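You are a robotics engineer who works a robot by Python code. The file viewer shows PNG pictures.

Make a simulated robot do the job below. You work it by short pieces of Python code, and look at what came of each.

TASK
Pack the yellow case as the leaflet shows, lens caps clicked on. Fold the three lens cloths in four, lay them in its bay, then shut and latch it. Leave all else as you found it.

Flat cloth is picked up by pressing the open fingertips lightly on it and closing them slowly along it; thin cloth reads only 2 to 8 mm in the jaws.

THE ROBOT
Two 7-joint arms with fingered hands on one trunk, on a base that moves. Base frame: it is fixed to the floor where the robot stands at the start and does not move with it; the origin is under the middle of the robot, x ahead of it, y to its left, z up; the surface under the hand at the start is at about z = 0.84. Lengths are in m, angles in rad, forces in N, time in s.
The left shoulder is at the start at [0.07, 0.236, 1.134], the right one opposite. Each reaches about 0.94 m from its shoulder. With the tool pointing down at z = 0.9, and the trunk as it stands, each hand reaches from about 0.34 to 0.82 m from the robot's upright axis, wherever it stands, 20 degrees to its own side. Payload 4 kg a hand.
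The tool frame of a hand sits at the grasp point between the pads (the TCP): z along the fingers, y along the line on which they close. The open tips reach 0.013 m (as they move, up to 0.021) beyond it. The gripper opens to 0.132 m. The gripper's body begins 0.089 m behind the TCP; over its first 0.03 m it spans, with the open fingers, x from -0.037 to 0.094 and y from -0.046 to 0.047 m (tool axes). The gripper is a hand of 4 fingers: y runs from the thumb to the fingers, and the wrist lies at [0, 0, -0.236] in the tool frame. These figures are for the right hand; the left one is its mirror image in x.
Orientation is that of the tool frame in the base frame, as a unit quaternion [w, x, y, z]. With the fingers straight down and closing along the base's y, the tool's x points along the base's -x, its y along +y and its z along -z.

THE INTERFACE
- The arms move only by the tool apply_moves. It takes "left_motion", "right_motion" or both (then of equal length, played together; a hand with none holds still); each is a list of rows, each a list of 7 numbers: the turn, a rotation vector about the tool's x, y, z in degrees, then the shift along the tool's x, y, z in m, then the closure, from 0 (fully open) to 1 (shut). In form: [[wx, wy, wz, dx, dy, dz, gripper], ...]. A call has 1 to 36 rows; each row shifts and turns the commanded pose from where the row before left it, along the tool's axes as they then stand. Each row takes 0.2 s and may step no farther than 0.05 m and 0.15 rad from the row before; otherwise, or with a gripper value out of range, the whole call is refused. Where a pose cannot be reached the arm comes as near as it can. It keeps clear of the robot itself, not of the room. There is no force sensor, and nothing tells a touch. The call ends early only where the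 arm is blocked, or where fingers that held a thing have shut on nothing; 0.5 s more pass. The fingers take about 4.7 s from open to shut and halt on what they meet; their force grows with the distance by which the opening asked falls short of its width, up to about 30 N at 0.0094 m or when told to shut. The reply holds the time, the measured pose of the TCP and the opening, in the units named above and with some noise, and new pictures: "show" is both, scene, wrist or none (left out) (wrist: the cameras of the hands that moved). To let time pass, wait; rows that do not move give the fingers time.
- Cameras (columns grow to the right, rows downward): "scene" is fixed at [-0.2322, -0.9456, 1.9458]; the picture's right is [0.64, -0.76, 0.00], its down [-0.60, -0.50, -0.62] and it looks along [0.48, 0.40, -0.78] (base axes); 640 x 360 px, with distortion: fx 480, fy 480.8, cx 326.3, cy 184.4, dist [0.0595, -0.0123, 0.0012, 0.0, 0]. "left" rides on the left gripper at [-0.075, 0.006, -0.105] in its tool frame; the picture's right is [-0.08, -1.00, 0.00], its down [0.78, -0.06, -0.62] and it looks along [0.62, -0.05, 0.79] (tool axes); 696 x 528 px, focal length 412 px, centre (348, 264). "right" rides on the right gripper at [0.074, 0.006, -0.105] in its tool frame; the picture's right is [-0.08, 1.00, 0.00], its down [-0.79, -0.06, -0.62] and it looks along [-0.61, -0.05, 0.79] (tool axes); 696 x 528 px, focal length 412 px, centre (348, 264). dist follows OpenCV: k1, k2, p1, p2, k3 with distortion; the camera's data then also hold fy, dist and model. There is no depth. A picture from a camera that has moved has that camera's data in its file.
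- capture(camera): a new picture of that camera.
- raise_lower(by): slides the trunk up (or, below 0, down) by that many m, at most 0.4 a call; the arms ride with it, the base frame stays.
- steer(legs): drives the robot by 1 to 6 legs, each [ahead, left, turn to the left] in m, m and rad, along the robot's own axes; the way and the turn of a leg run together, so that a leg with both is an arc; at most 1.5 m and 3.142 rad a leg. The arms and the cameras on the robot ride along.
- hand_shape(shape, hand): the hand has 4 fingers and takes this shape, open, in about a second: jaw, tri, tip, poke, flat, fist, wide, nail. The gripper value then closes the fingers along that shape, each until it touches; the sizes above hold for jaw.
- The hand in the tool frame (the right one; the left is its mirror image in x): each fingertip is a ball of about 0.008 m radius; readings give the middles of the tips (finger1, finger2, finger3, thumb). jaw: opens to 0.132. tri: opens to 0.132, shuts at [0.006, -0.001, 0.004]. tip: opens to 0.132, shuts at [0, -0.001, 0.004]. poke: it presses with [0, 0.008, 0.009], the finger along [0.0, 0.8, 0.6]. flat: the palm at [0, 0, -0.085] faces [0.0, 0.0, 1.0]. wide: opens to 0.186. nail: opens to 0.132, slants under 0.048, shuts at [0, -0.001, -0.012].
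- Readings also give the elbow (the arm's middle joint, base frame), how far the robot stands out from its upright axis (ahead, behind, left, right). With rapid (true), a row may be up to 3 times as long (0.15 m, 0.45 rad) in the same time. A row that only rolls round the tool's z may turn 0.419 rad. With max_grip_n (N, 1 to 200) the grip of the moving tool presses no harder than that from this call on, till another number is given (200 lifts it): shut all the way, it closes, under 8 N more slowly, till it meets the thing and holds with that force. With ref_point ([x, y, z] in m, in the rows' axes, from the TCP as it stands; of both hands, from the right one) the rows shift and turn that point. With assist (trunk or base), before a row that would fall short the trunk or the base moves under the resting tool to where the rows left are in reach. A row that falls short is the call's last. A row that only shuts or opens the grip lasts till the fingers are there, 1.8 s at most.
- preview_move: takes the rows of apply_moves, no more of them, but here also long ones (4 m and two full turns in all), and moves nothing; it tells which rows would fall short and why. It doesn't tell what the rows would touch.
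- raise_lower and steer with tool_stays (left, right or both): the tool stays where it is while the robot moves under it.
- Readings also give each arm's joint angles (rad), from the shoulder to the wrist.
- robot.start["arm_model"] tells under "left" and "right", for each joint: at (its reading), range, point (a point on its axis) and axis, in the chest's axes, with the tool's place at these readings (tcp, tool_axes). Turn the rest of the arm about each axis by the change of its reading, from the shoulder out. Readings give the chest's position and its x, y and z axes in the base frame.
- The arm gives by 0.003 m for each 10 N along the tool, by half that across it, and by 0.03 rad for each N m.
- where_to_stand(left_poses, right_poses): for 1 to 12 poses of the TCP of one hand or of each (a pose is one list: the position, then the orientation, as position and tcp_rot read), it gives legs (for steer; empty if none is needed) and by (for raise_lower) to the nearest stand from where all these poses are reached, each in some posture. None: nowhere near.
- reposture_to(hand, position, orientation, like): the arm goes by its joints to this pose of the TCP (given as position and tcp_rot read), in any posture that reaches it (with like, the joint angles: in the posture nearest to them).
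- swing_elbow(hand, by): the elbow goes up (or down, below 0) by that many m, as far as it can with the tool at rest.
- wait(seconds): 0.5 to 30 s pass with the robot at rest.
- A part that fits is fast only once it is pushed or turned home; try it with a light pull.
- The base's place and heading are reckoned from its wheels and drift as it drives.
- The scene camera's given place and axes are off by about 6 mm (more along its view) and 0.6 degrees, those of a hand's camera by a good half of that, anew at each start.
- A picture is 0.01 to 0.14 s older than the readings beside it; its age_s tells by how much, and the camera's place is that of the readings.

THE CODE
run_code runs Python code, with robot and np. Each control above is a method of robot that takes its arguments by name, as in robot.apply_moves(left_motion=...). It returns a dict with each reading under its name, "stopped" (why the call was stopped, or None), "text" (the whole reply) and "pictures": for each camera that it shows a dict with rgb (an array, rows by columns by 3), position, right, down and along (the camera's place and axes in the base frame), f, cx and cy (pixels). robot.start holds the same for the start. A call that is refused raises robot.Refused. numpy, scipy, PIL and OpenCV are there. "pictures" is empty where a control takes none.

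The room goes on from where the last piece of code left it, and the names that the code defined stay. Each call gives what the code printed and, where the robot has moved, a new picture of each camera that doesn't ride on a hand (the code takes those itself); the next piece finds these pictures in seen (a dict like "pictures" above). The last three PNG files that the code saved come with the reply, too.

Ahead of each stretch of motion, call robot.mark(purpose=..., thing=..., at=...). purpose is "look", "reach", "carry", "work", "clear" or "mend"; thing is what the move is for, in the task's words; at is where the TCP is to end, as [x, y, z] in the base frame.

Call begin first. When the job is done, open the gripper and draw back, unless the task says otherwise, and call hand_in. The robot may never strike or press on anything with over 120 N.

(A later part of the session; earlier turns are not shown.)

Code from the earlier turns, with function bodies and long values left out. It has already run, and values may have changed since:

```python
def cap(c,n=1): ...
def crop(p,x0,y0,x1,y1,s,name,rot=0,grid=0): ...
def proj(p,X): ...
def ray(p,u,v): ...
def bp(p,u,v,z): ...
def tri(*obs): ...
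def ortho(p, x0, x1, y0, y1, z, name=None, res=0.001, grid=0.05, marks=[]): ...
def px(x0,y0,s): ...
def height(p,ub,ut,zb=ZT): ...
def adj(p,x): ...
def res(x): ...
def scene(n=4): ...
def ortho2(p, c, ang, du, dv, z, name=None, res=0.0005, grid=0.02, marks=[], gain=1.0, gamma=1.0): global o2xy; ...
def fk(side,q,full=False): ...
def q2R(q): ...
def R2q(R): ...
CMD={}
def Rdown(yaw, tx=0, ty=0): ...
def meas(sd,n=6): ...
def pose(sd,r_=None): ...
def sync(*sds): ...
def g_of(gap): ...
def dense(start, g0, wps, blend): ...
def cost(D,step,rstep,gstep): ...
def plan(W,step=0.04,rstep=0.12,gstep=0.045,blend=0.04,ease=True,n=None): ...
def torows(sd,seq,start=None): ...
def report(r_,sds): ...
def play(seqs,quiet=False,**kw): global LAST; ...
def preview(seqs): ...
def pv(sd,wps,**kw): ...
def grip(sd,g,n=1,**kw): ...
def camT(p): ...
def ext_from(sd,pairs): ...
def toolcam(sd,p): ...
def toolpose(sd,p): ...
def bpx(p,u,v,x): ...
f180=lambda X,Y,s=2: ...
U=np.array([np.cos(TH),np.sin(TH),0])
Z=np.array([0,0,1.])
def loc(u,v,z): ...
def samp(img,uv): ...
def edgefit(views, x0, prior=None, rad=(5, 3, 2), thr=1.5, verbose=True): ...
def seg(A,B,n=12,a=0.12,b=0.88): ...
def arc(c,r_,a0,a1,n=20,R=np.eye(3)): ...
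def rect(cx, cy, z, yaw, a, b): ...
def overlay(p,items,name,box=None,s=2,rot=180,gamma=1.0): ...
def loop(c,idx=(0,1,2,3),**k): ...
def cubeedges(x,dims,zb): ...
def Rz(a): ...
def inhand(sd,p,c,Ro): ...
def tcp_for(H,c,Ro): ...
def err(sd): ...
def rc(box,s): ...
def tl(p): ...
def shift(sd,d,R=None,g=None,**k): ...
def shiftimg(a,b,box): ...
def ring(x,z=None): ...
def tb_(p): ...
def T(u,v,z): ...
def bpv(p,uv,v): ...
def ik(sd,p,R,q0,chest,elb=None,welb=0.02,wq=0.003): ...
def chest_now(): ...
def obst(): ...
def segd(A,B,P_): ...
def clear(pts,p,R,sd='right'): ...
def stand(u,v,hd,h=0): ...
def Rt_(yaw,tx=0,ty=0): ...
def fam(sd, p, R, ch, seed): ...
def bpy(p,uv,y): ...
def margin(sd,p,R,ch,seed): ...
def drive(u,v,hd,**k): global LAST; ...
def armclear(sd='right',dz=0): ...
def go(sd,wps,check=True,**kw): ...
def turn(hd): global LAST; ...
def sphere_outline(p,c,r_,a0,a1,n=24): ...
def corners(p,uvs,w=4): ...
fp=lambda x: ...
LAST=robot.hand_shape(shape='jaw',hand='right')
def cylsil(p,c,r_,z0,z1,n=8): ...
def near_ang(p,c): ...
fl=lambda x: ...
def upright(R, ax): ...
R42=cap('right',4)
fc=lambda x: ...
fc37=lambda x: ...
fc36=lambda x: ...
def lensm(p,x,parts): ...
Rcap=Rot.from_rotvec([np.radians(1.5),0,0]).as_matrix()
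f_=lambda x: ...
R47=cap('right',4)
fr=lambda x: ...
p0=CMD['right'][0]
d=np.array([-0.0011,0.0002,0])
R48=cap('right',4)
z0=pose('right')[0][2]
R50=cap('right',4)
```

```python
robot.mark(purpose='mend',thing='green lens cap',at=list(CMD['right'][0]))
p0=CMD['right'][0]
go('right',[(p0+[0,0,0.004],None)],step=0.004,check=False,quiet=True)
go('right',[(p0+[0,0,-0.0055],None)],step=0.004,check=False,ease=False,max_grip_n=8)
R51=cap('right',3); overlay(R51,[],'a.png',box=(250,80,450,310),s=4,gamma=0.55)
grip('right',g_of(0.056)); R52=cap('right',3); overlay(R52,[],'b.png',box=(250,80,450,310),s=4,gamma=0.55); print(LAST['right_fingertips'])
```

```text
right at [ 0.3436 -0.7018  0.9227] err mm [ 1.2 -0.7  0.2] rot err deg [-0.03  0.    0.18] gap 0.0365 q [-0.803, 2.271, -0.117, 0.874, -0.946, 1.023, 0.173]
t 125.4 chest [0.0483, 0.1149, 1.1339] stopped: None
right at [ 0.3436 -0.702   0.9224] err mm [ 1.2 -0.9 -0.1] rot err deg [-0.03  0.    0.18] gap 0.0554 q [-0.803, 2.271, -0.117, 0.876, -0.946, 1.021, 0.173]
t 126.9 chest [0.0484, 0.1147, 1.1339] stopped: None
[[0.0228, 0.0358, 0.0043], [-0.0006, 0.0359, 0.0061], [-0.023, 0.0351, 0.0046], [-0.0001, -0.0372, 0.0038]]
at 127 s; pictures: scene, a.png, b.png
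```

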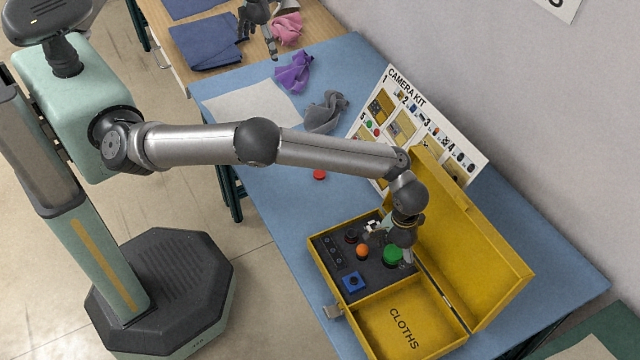

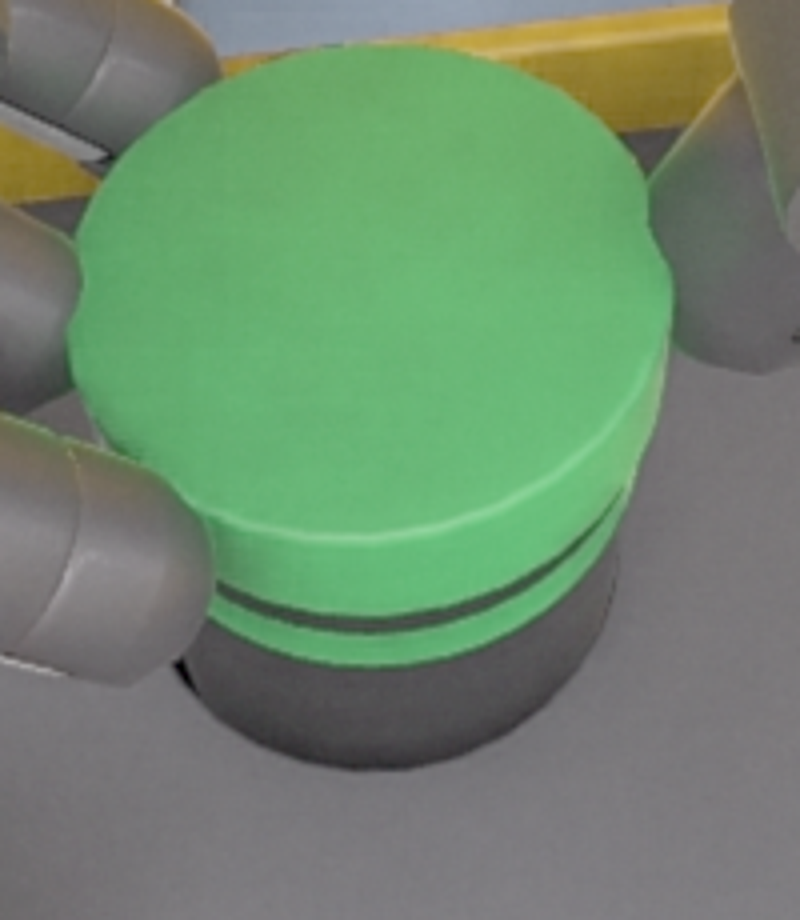

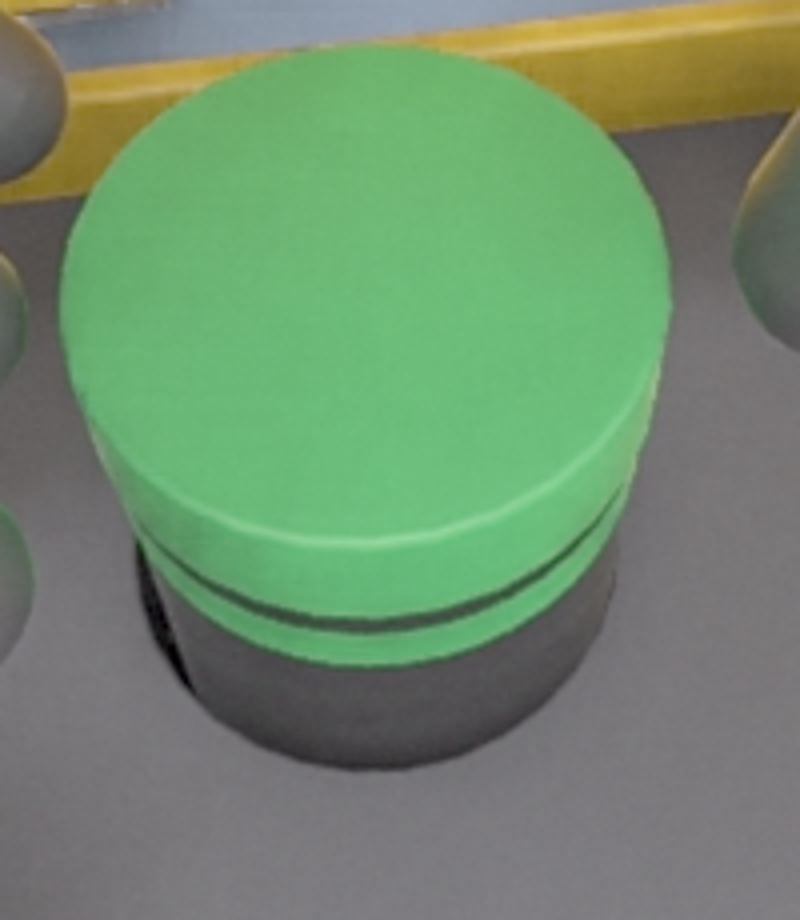

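```python
p0=CMD['right'][0]; Rc=CMD['right'][1]; pg_grip=p0.copy()
robot.mark(purpose='work',thing='green lens cap',at=list(p0))
pp=p0+Rc@np.array([0.0005,0.0015,0])
go('right',[(pp+[0,0,0.019],None)],step=0.012,check=False,quiet=True)
grip('right',g_of(0.004),max_grip_n=30); print(LAST['right_fingertips'])
go('right',[(pp+[0,0,0.006],None)],step=0.005,check=False,ease=False)
R53=cap('right',3); overlay(R53,[],'a.png',box=(250,80,450,310),s=4,gamma=0.55); print(LAST['right_fingertips'])
```

```text
right at [ 0.3439 -0.7002  0.9407] err mm [ 1.2 -0.7 -0.9] rot err deg [-0.03  0.    0.18] gap 0.0049 q [-0.777, 2.295, -0.147, 0.871, -0.965, 1.054, 0.159]
t 130.5 chest [0.0484, 0.1148, 1.1339] stopped: None
[[0.0231, 0.0075, 0.0038], [-0.0002, 0.0099, 0.0042], [-0.0228, 0.007, 0.0037], [-0.0005, -0.0078, 0.0012]]
right at [ 0.3442 -0.7004  0.9359] err mm [ 1.5 -0.9  7.3] rot err deg [ 0.37 -0.33  0.15] gap 0.0052 q [-0.789, 2.286, -0.133, 0.871, -0.953, 1.037, 0.169]
t 131.6 chest [0.0472, 0.1171, 1.1343] stopped: None
[[0.0233, 0.0099, 0.0051], [0.0002, 0.0103, 0.0058], [-0.0229, 0.0093, 0.0049], [0.0006, -0.0108, 0.0022]]
at 132 s; pictures: scene, a.png
```

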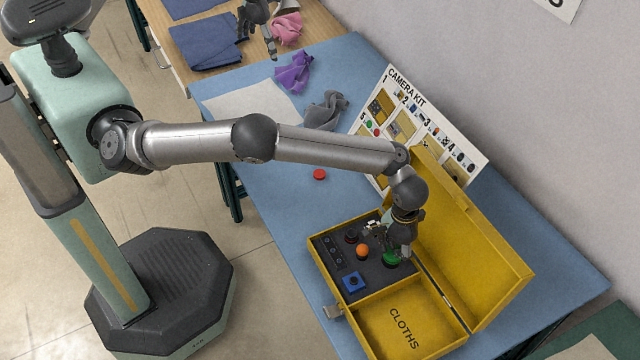

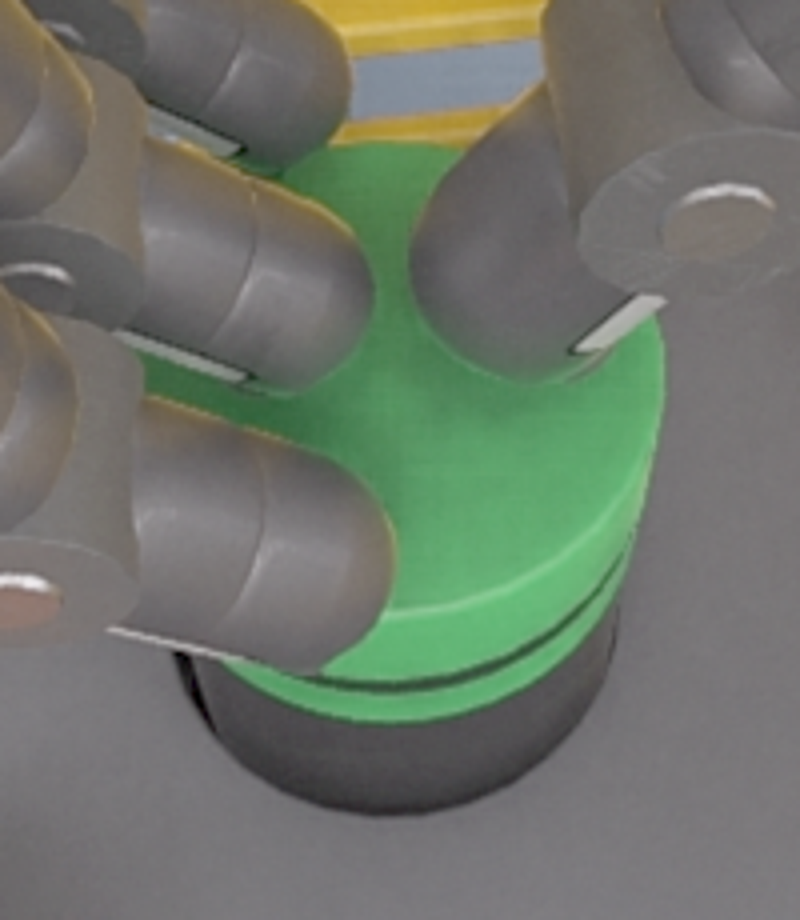

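```python
z0=pose('right')[0][2]
for i in range(3):
    shift('right',[0,0,-0.0032],step=0.002,ease=False,check=False)
    R54=cap('right',3); print(LAST['right_fingertips'])
    overlay(R54,[],'abc'[i]+'.png',box=(250,80,450,310),s=4,gamma=0.55)
    z1=pose('right')[0][2]
    if z0-z1>0.0018: break
    z0=z1
```

```text
right at [ 0.3451 -0.6999  0.9358] err mm [ 2.4 -0.4 10.4] rot err deg [ 0.45 -0.46  0.14] gap 0.0041 q [-0.789, 2.285, -0.129, 0.873, -0.953, 1.033, 0.171]
t 132.5 chest [0.0469, 0.1176, 1.1341] stopped: None
[[0.0233, 0.0084, 0.0047], [-0.0001, 0.0083, 0.0057], [-0.0229, 0.0092, 0.0041], [0.0006, -0.0108, 0.0022]]
right at [ 0.3445 -0.7004  0.9353] err mm [ 1.8 -0.9 13.1] rot err deg [ 0.67 -0.52  0.14] gap 0.0035 q [-0.796, 2.285, -0.127, 0.867, -0.949, 1.031, 0.173]
t 133.4 chest [0.0464, 0.1188, 1.134] stopped: None
[[0.023, 0.0108, 0.0049], [0.0003, 0.0102, 0.0058], [-0.023, 0.0098, 0.0048], [-0.0002, -0.0098, 0.0038]]
right at [ 0.3448 -0.7001  0.9351] err mm [ 2.1 -0.6 16.1] rot err deg [ 0.92 -0.46  0.14] gap 0.0049 q [-0.799, 2.285, -0.126, 0.867, -0.948, 1.028, 0.176]
t 134.3 chest [0.0459, 0.1195, 1.1342] stopped: None
[[0.0233, 0.0085, 0.0048], [0.0003, 0.0102, 0.0058], [-0.0231, 0.0112, 0.0051], [0.0002, -0.0109, 0.0033]]
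at 134 s; pictures: scene, a.png, b.png, c.png
```

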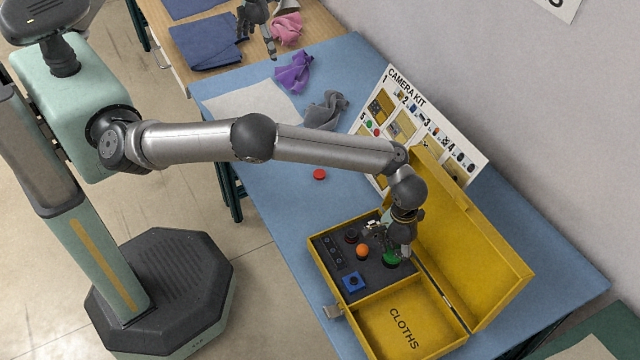

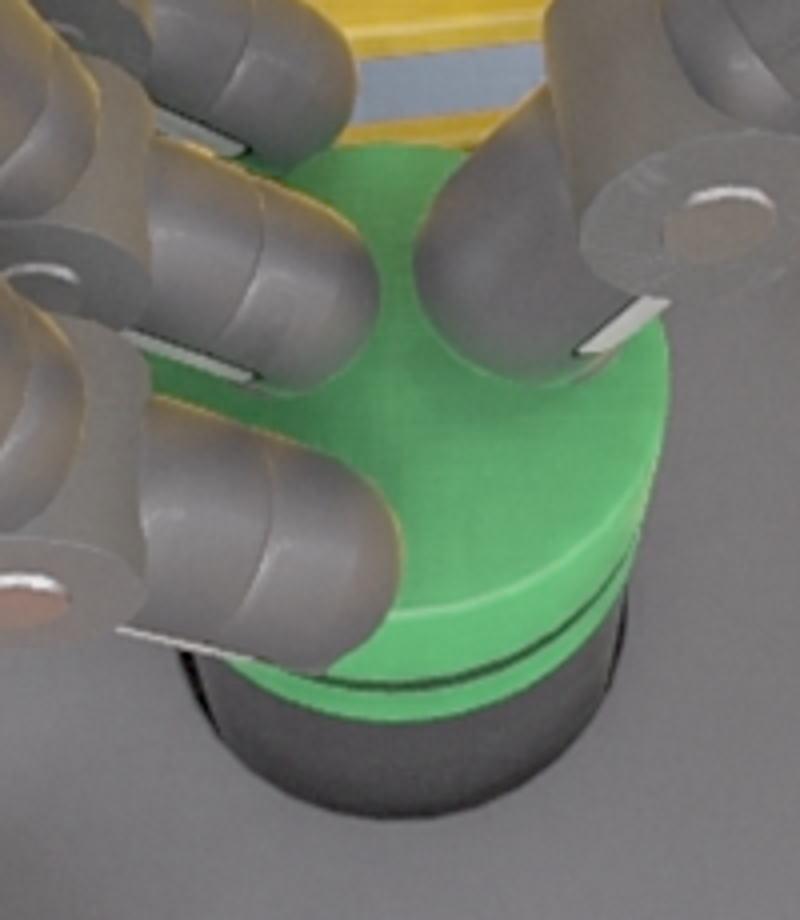

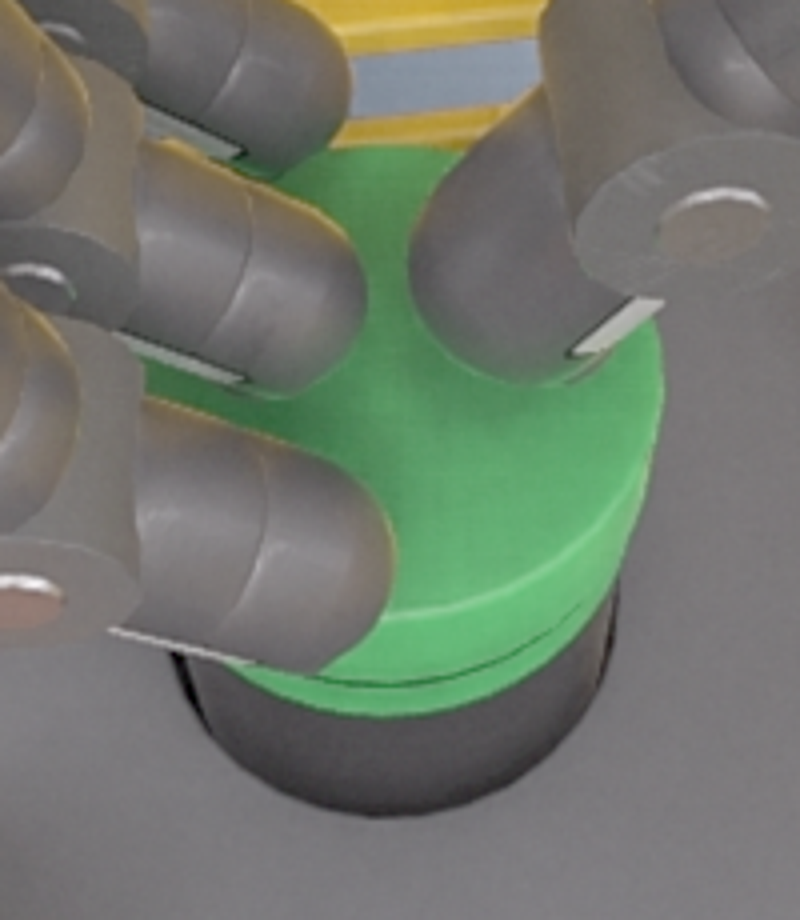

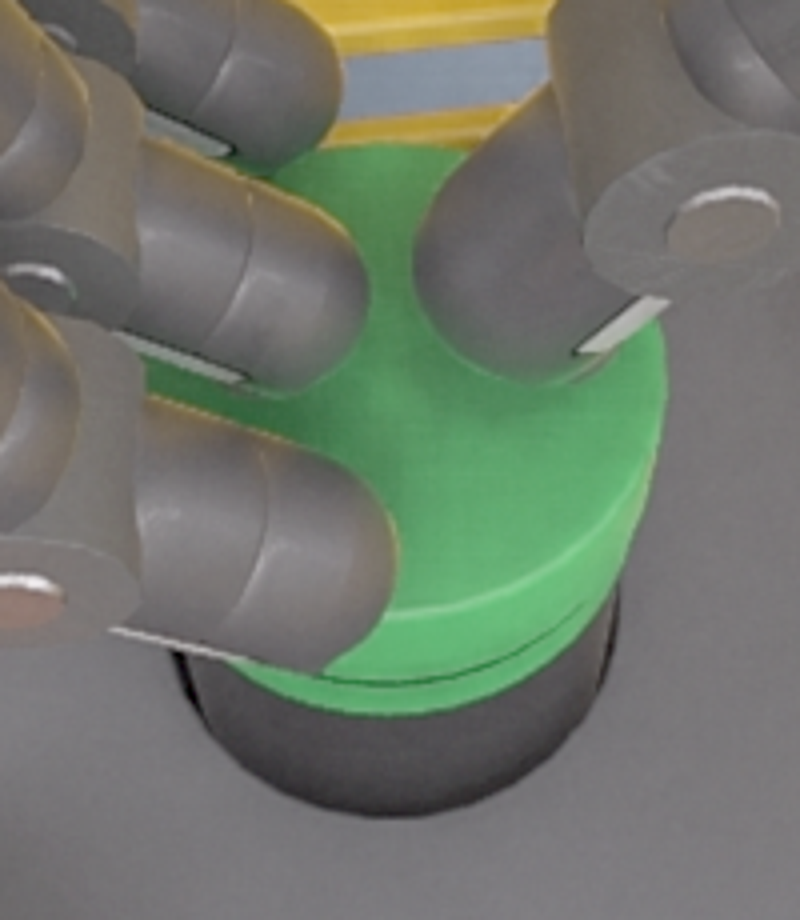

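```python
go('right',[(pp+[0,0,0.018],None)],step=0.012,check=False,quiet=True)
grip('right',g_of(0.057),quiet=True)
go('right',[(pg_grip+[0,0,-0.002],None)],step=0.012,check=False,quiet=True)
grip('right',g_of(0.030),max_grip_n=10); print(LAST['right_fingertips'])
R55=cap('right',3); overlay(R55,[],'a.png',box=(250,80,450,310),s=4,gamma=0.55)
shift('right',[0,0,0.008],step=0.004,ease=False,check=False)
R56=cap('right',3); overlay(R56,[],'b.png',box=(250,80,450,310),s=4,gamma=0.55)
```

```text
right at [ 0.3439 -0.7016  0.9201] err mm [ 1.5 -0.5 -0.4] rot err deg [-0.03  0.    0.15] gap 0.0397 q [-0.813, 2.262, -0.091, 0.866, -0.976, 1.009, 0.15]
t 139.0 chest [0.0483, 0.1148, 1.1338] stopped: None
[[0.0233, 0.0249, 0.0049], [0.0, 0.0329, 0.0062], [-0.023, 0.0247, 0.0042], [0.0, -0.0273, 0.0027]]
right at [ 0.3437 -0.702   0.9279] err mm [ 1.3 -0.9 -0.6] rot err deg [-0.05 -0.11  0.15] gap 0.038 q [-0.805, 2.272, -0.105, 0.857, -0.981, 1.028, 0.141]
t 139.9 chest [0.0484, 0.1147, 1.1338] stopped: None
at 140 s; pictures: scene, a.png, b.png
```

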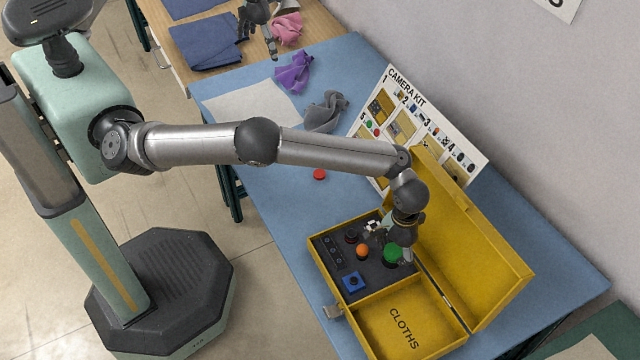

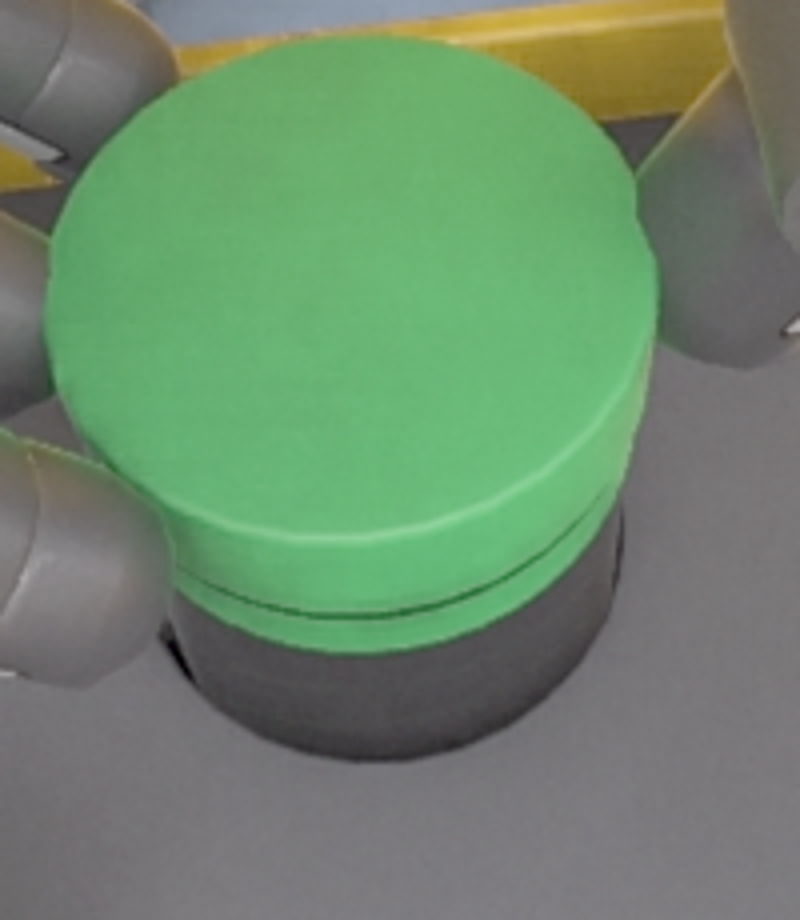

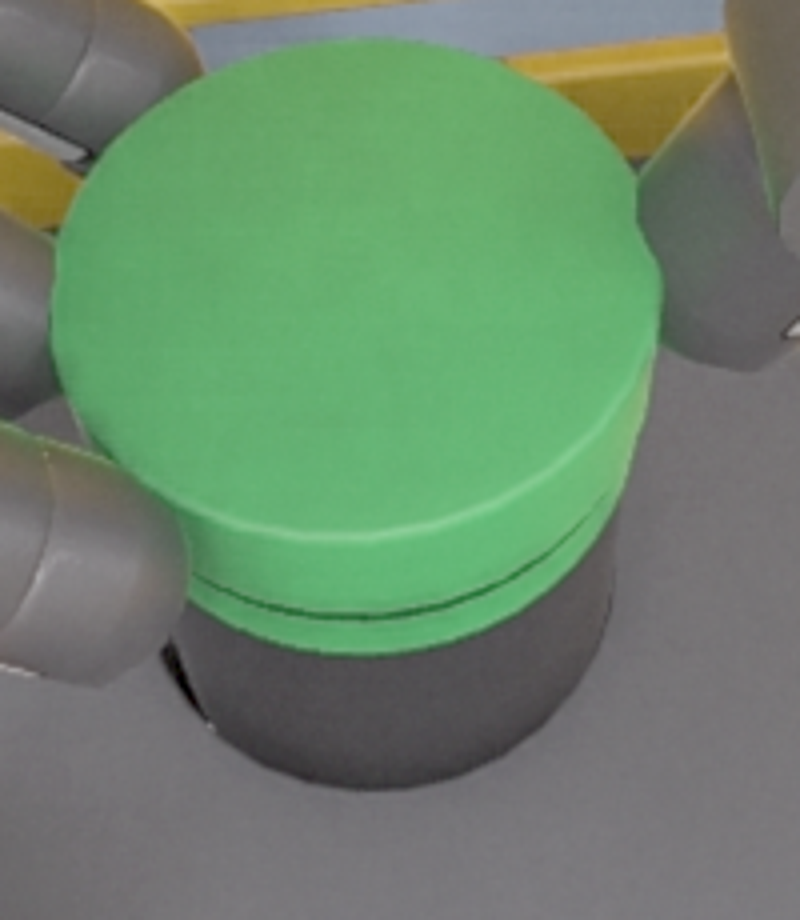

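```python
shift('right',[0,0,-0.0085],step=0.0045,ease=False,check=False,quiet=True)
robot.mark(purpose='clear',thing='green lens cap',at=list(CMD['right'][0]+[0,0,0.03]))
grip('right',g_of(0.056)); R57=cap('right',3); crop(R57,0,0,696,528,2,'b.png',rot=180)
c=bp(R42,*f180(586,303),0.8527); print(tb_(c))
p0=CMD['right'][0]; Rc=Rt_(90,tx=-1.5)
robot.mark(purpose='reach',thing='red lens cap',at=[c[0],c[1],0.856])
go('right',[(p0+[0,0,0.03],None),(T(0.545,-0.38,0.955),Rt_(30)),(np.array([c[0],c[1],0.905])+0.003*U,Rc,g_of(0.056))],blend=0.025,rstep=0.14)
R58=cap('right',4); crop(R58,0,0,696,528,2,'a.png',rot=180)
```

```text
right at [ 0.3441 -0.702   0.92  ] err mm [ 1.7 -0.9 -0. ] rot err deg [-0.03  0.    0.15] gap 0.056 q [-0.815, 2.264, -0.093, 0.864, -0.972, 1.011, 0.152]
t 142.2 chest [0.0483, 0.1148, 1.1338] stopped: None
[ 0.568  -0.1653  0.8527]
right at [ 0.4731 -0.3605  0.905 ] err mm [0.5 0.1 0. ] rot err deg [ 0.07 -0.14 -0.27] gap 0.056 q [-0.693, 2.393, 0.478, 1.777, -1.061, 0.524, -0.609]
t 145.6 chest [0.0487, 0.1156, 1.1339] stopped: None
at 146 s; pictures: scene, b.png, a.png
```

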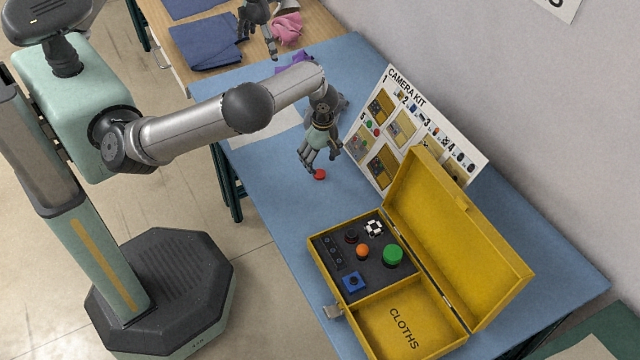

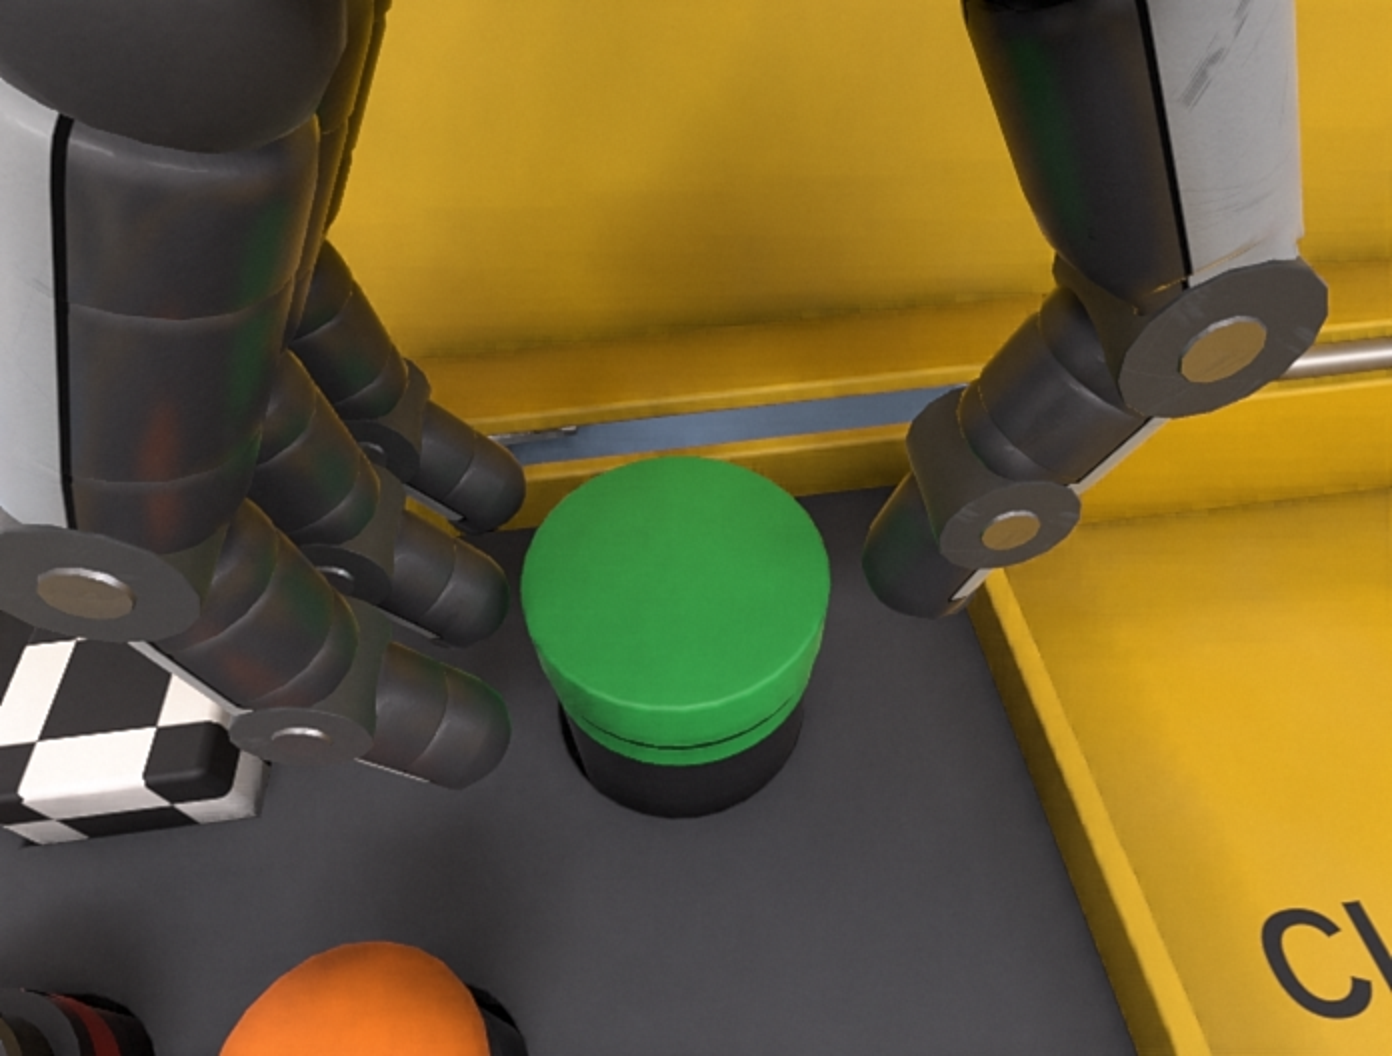

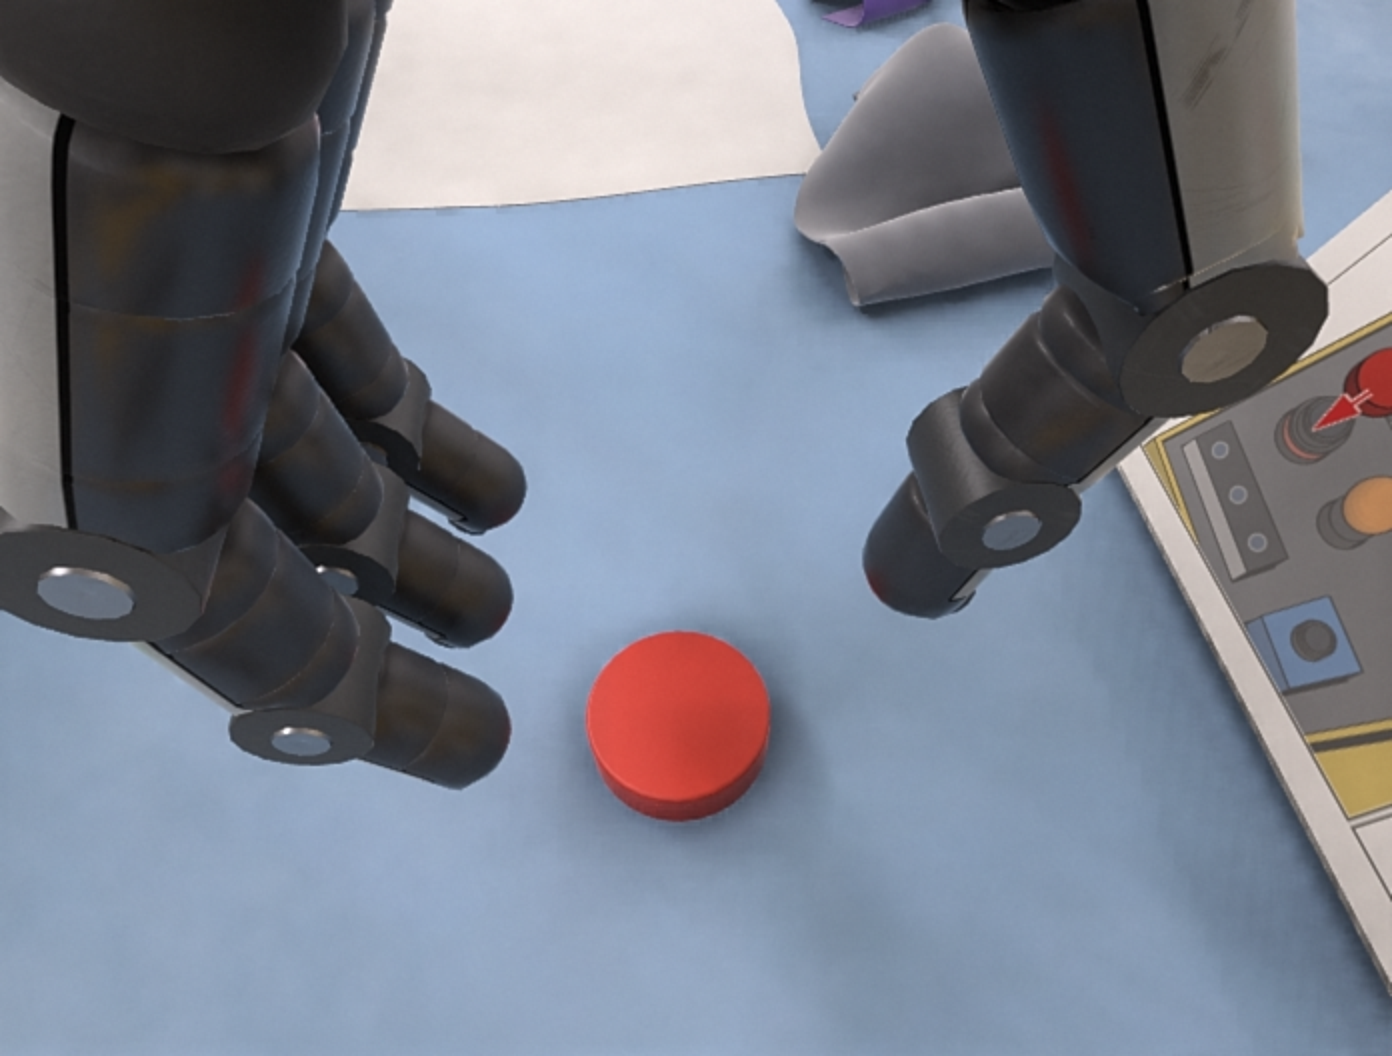

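```python
c=bp(R58,*f180(678,714),0.8527); an=near_ang(R58,c)
fc=lambda x:np.concatenate([arc([x[0],x[1],x[3]],x[2],an+80,an+280,24),arc([x[0],x[1],0.841],x[2],an-55,an+55,14)])
xc=edgefit([(R58,fc)],[c[0],c[1],0.019,0.853],rad=(4,3,2)); RRC=xc[2]
tc=np.array([xc[0],xc[1],0])-Rc@np.array([0.0008,0.0012,0.0045]); tc[2]=0.8565
e0=err('right')
go('right',[(tc-e0+[0,0,0.008],Rc,g_of(0.050)),(tc-e0,Rc,g_of(0.048))],step=0.015,blend=0.001)
print(LAST['right_fingertips'])
```

```text
fit [ 0.4683 -0.3586  0.019   0.8518] rms 0.13 n [38]
right at [ 0.4702 -0.3588  0.8576] err mm [ 1.  -0.3  1.1] rot err deg [ 0.23 -0.17 -0.17] gap 0.0476 q [-0.782, 2.375, 0.468, 1.798, -0.984, 0.435, -0.574]
t 147.1 chest [0.0488, 0.1159, 1.134] stopped: None
[[0.0236, 0.032, 0.005], [-0.0002, 0.0316, 0.0055], [-0.0232, 0.0318, 0.0057], [0.0002, -0.0331, 0.0036]]
at 147 s; pictures: scene
```

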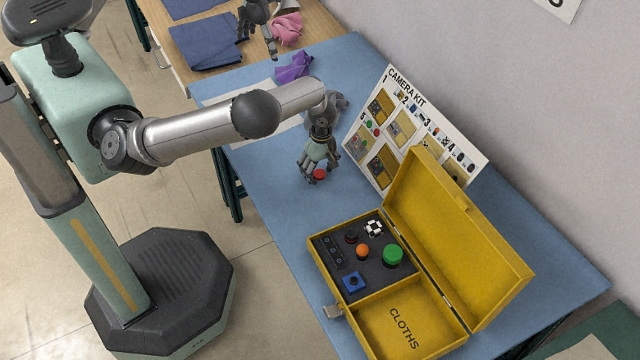

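```python
shift('right',[0,0,0.0008],g=g_of(0.043),gstep=0.1,quiet=True,check=False)
grip('right',g_of(0.013),max_grip_n=10); print(LAST['right_fingertips'])
R59=cap('right',3); crop(R59,0,0,696,528,2,'b.png',rot=180)
robot.mark(purpose='carry',thing='red lens cap',at=list(T(0.521,-0.42,0.91)))
shift('right',[0,0,0.02],step=0.012)
R60=cap('right',3); sh=shiftimg(R59,R60,(300,170,420,290)); print(sh,LAST['right_fingertips'])
if np.abs(sh).max()<3:
    go('right',[(T(0.555,-0.24,0.945),None),(T(0.521,-0.39,0.955),None)])
    R61=cap('right',4); crop(R61,0,0,696,528,2,'a.png',rot=180); print(LAST['right_fingertips'])
```

```text
right at [ 0.4703 -0.3584  0.8575] err mm [1.1 0.1 0.2] rot err deg [ 0.14 -0.24 -0.17] gap 0.029 q [-0.784, 2.377, 0.468, 1.796, -0.986, 0.438, -0.574]
t 149.3 chest [0.049, 0.1157, 1.1339] stopped: None
[[0.0229, 0.0179, 0.0044], [-0.0008, 0.0279, 0.0055], [-0.0225, 0.0168, 0.0042], [0.0002, -0.0222, 0.0026]]
right at [ 0.4704 -0.359   0.8771] err mm [ 1.2 -0.5 -0.2] rot err deg [ 0.14 -0.24 -0.17] gap 0.029 q [-0.738, 2.381, 0.466, 1.798, -1.012, 0.471, -0.583]
t 150.3 chest [0.049, 0.1157, 1.1339] stopped: None
[-0.57 -0.  ] [[0.0229, 0.0179, 0.0044], [-0.0008, 0.0279, 0.0055], [-0.0225, 0.0168, 0.0042], [0.0002, -0.0222, 0.0026]]
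right at [ 0.3462 -0.5528  0.9548] err mm [ 1.5 -0.8 -0.2] rot err deg [ 0.01 -0.05 -0.17] gap 0.029 q [-0.295, 2.229, -0.037, 1.564, -1.197, 0.635, -1.223]
t 152.3 chest [0.0481, 0.1153, 1.1339] stopped: None
[[0.0229, 0.0179, 0.0044], [-0.0008, 0.0279, 0.0055], [-0.0225, 0.0168, 0.0042], [0.0002, -0.0222, 0.0026]]
at 152 s; pictures: scene, b.png, a.png
```

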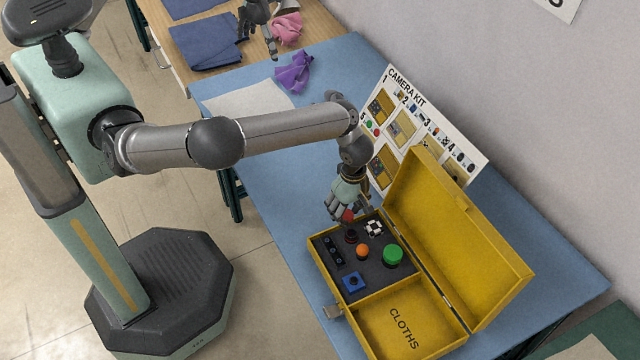

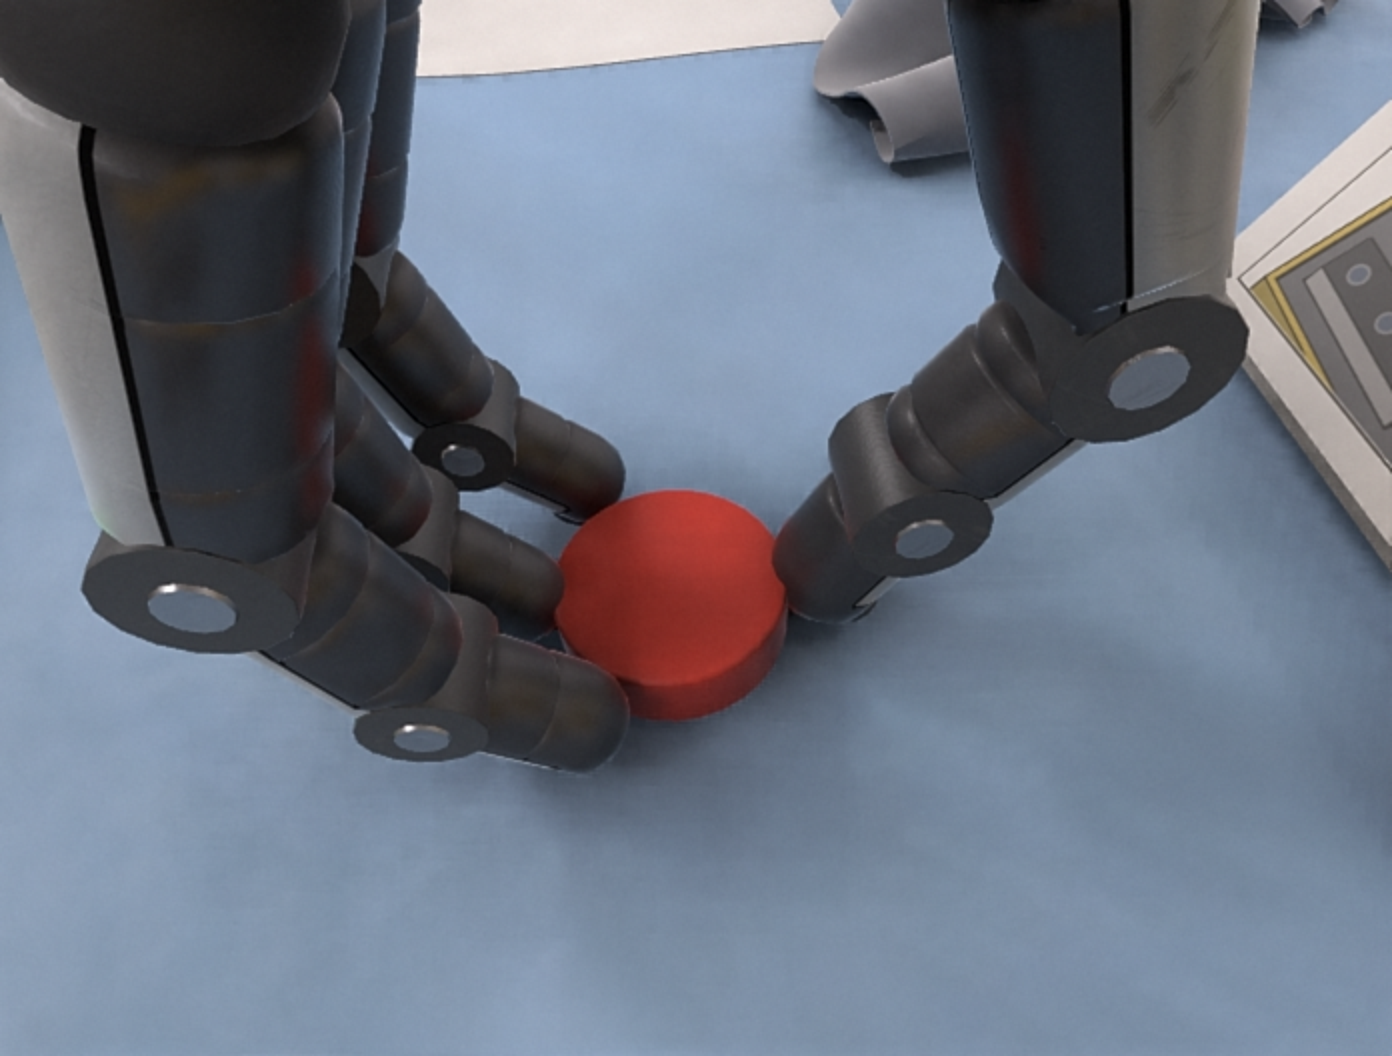

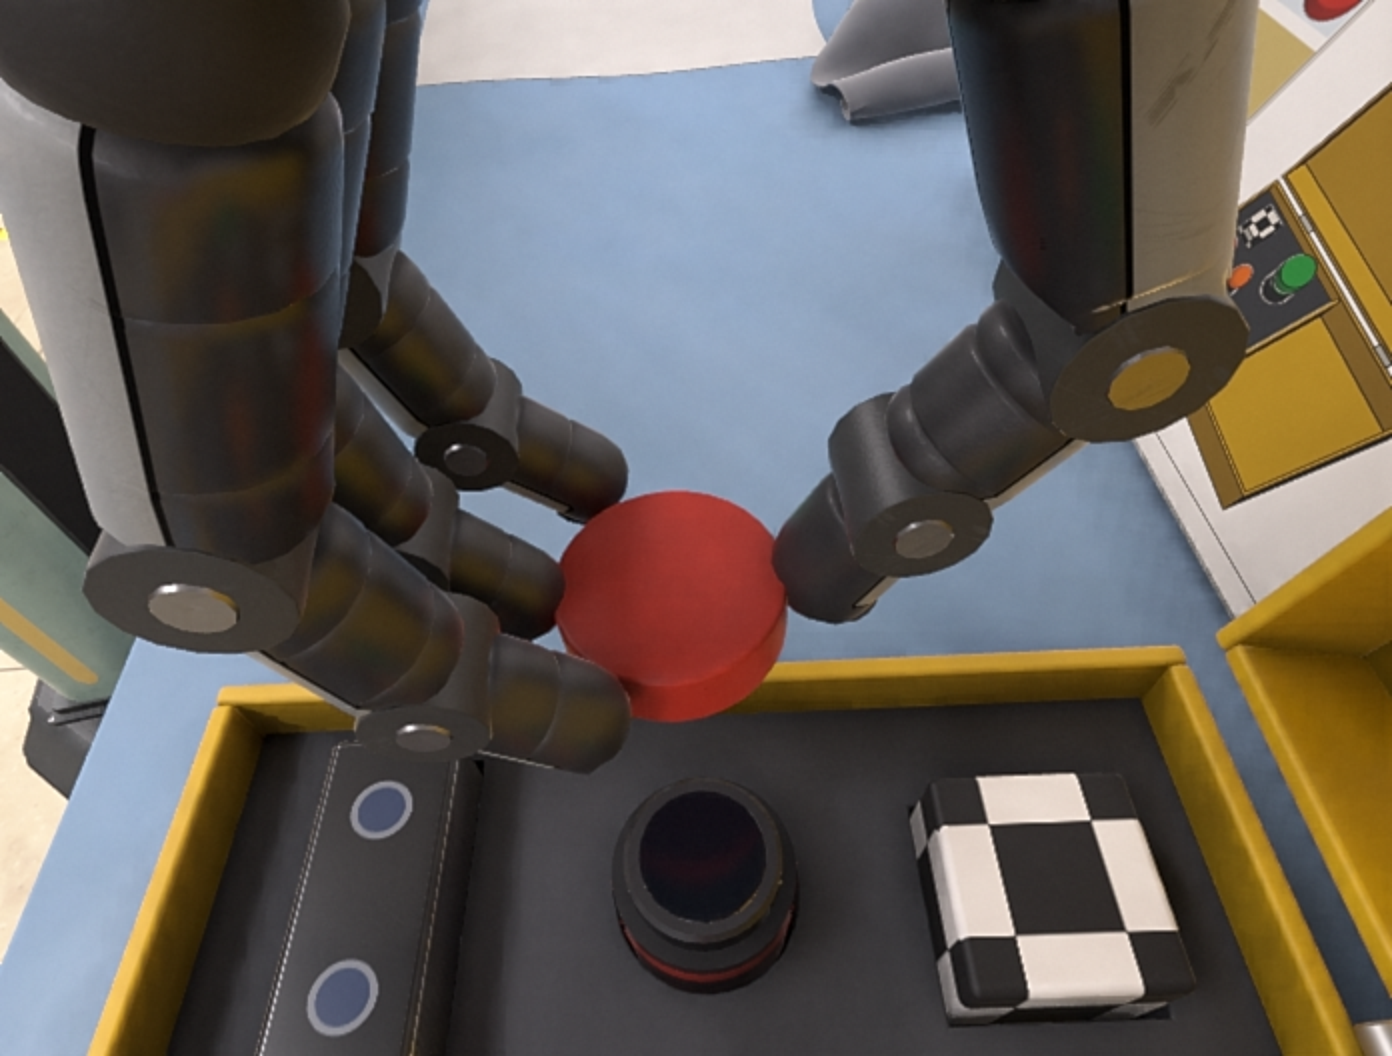

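```python
c=bp(R61,*f180(703,856),0.8975)
xr5=edgefit([(R61,lambda x:arc([x[0],x[1],0.8975],x[2],0,350,30))],[c[0],c[1],0.0121],rad=(3,2),thr=0.7); print(tb_(np.array([xr5[0],xr5[1],0])))
an=near_ang(R61,xr5)
zr=edgefit([(R61,lambda x:arc([xr5[0],xr5[1],x[0]],0.018,an-45,an+45,14))],[0.8795],rad=(3,2),thr=0.7)
T61=toolcam('right',R61)
f_=lambda x:np.concatenate([arc([x[0],x[1],x[2]],0.019,150,245,14,Rcap),arc([x[0],x[1],x[2]+0.0115],0.019,-65,15,14,Rcap)])
xcap=edgefit([(T61,f_)],[0.001,0.0025,0.004],rad=(4,3,2))
overlay(R61,[arc([xr5[0],xr5[1],0.8975],xr5[2],0,350,30),arc([xr5[0],xr5[1],zr[0]],0.018,an-45,an+45,14)],'b.png',box=(270,20,420,300),s=4,gamma=0.55)
hb=np.array([xcap[0],xcap[1]-0.0003,xcap[2]+0.0115]); Rc=CMD['right'][1]
pt=np.array([xr5[0],xr5[1],0.8975+0.004])-Rc@hb; e=err('right')
go('right',[(pt-e+[0.001,0.002,0.015],Rc),(pt-e,Rc)],step=0.025,blend=0.012)
R62=cap('right',4); P_,R_=toolpose('right',R62); cb_=P_+R_@hb; print('bottom',cb_)
an=near_ang(R62,xr5)
fr=lambda x:arc([x[0],x[1],zr[0]],0.018,an-25,an+55,16)
x62=edgefit([(R62,fr)],xr5[:2],rad=(2.5,2),thr=0.8); d=np.array([x62[0]-cb_[0],x62[1]-cb_[1],0]); print(d)
overlay(R62,[fr(x62),arc(cb_,0.019,an-25,an+60,12)],'a.png',box=(250,100,450,310),s=5,gamma=0.55)
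```

```text
fit [ 0.3338 -0.5777  0.012 ] rms 0.23 n [30]
[ 0.5202 -0.4179  0.    ]
fit [0.8744] rms 0.49 n [14]
fit [0.0002 0.003  0.0056] rms 0.37 n [28]
right at [ 0.336  -0.5783  0.9186] err mm [ 0.7 -0.4 -0.2] rot err deg [ 0.01 -0.05 -0.17] gap 0.0287 q [-0.353, 2.18, -0.072, 1.511, -1.14, 0.6, -1.264]
t 153.2 chest [0.048, 0.1153, 1.1339] stopped: None
bottom [ 0.3319 -0.5769  0.9014]
numpy/_core/fromnumeric.py:3860: RuntimeWarning: Mean of empty slice.
  return _methods._mean(a, axis=axis, dtype=dtype,
numpy/_core/_methods.py:144: RuntimeWarning: invalid value encountered in scalar divide
  ret = ret.dtype.type(ret / rcount)
fit [ 0.3344 -0.5774] rms nan n [0]
[ 0.0024 -0.0005  0.    ]
at 153 s; pictures: scene, b.png, a.png
```

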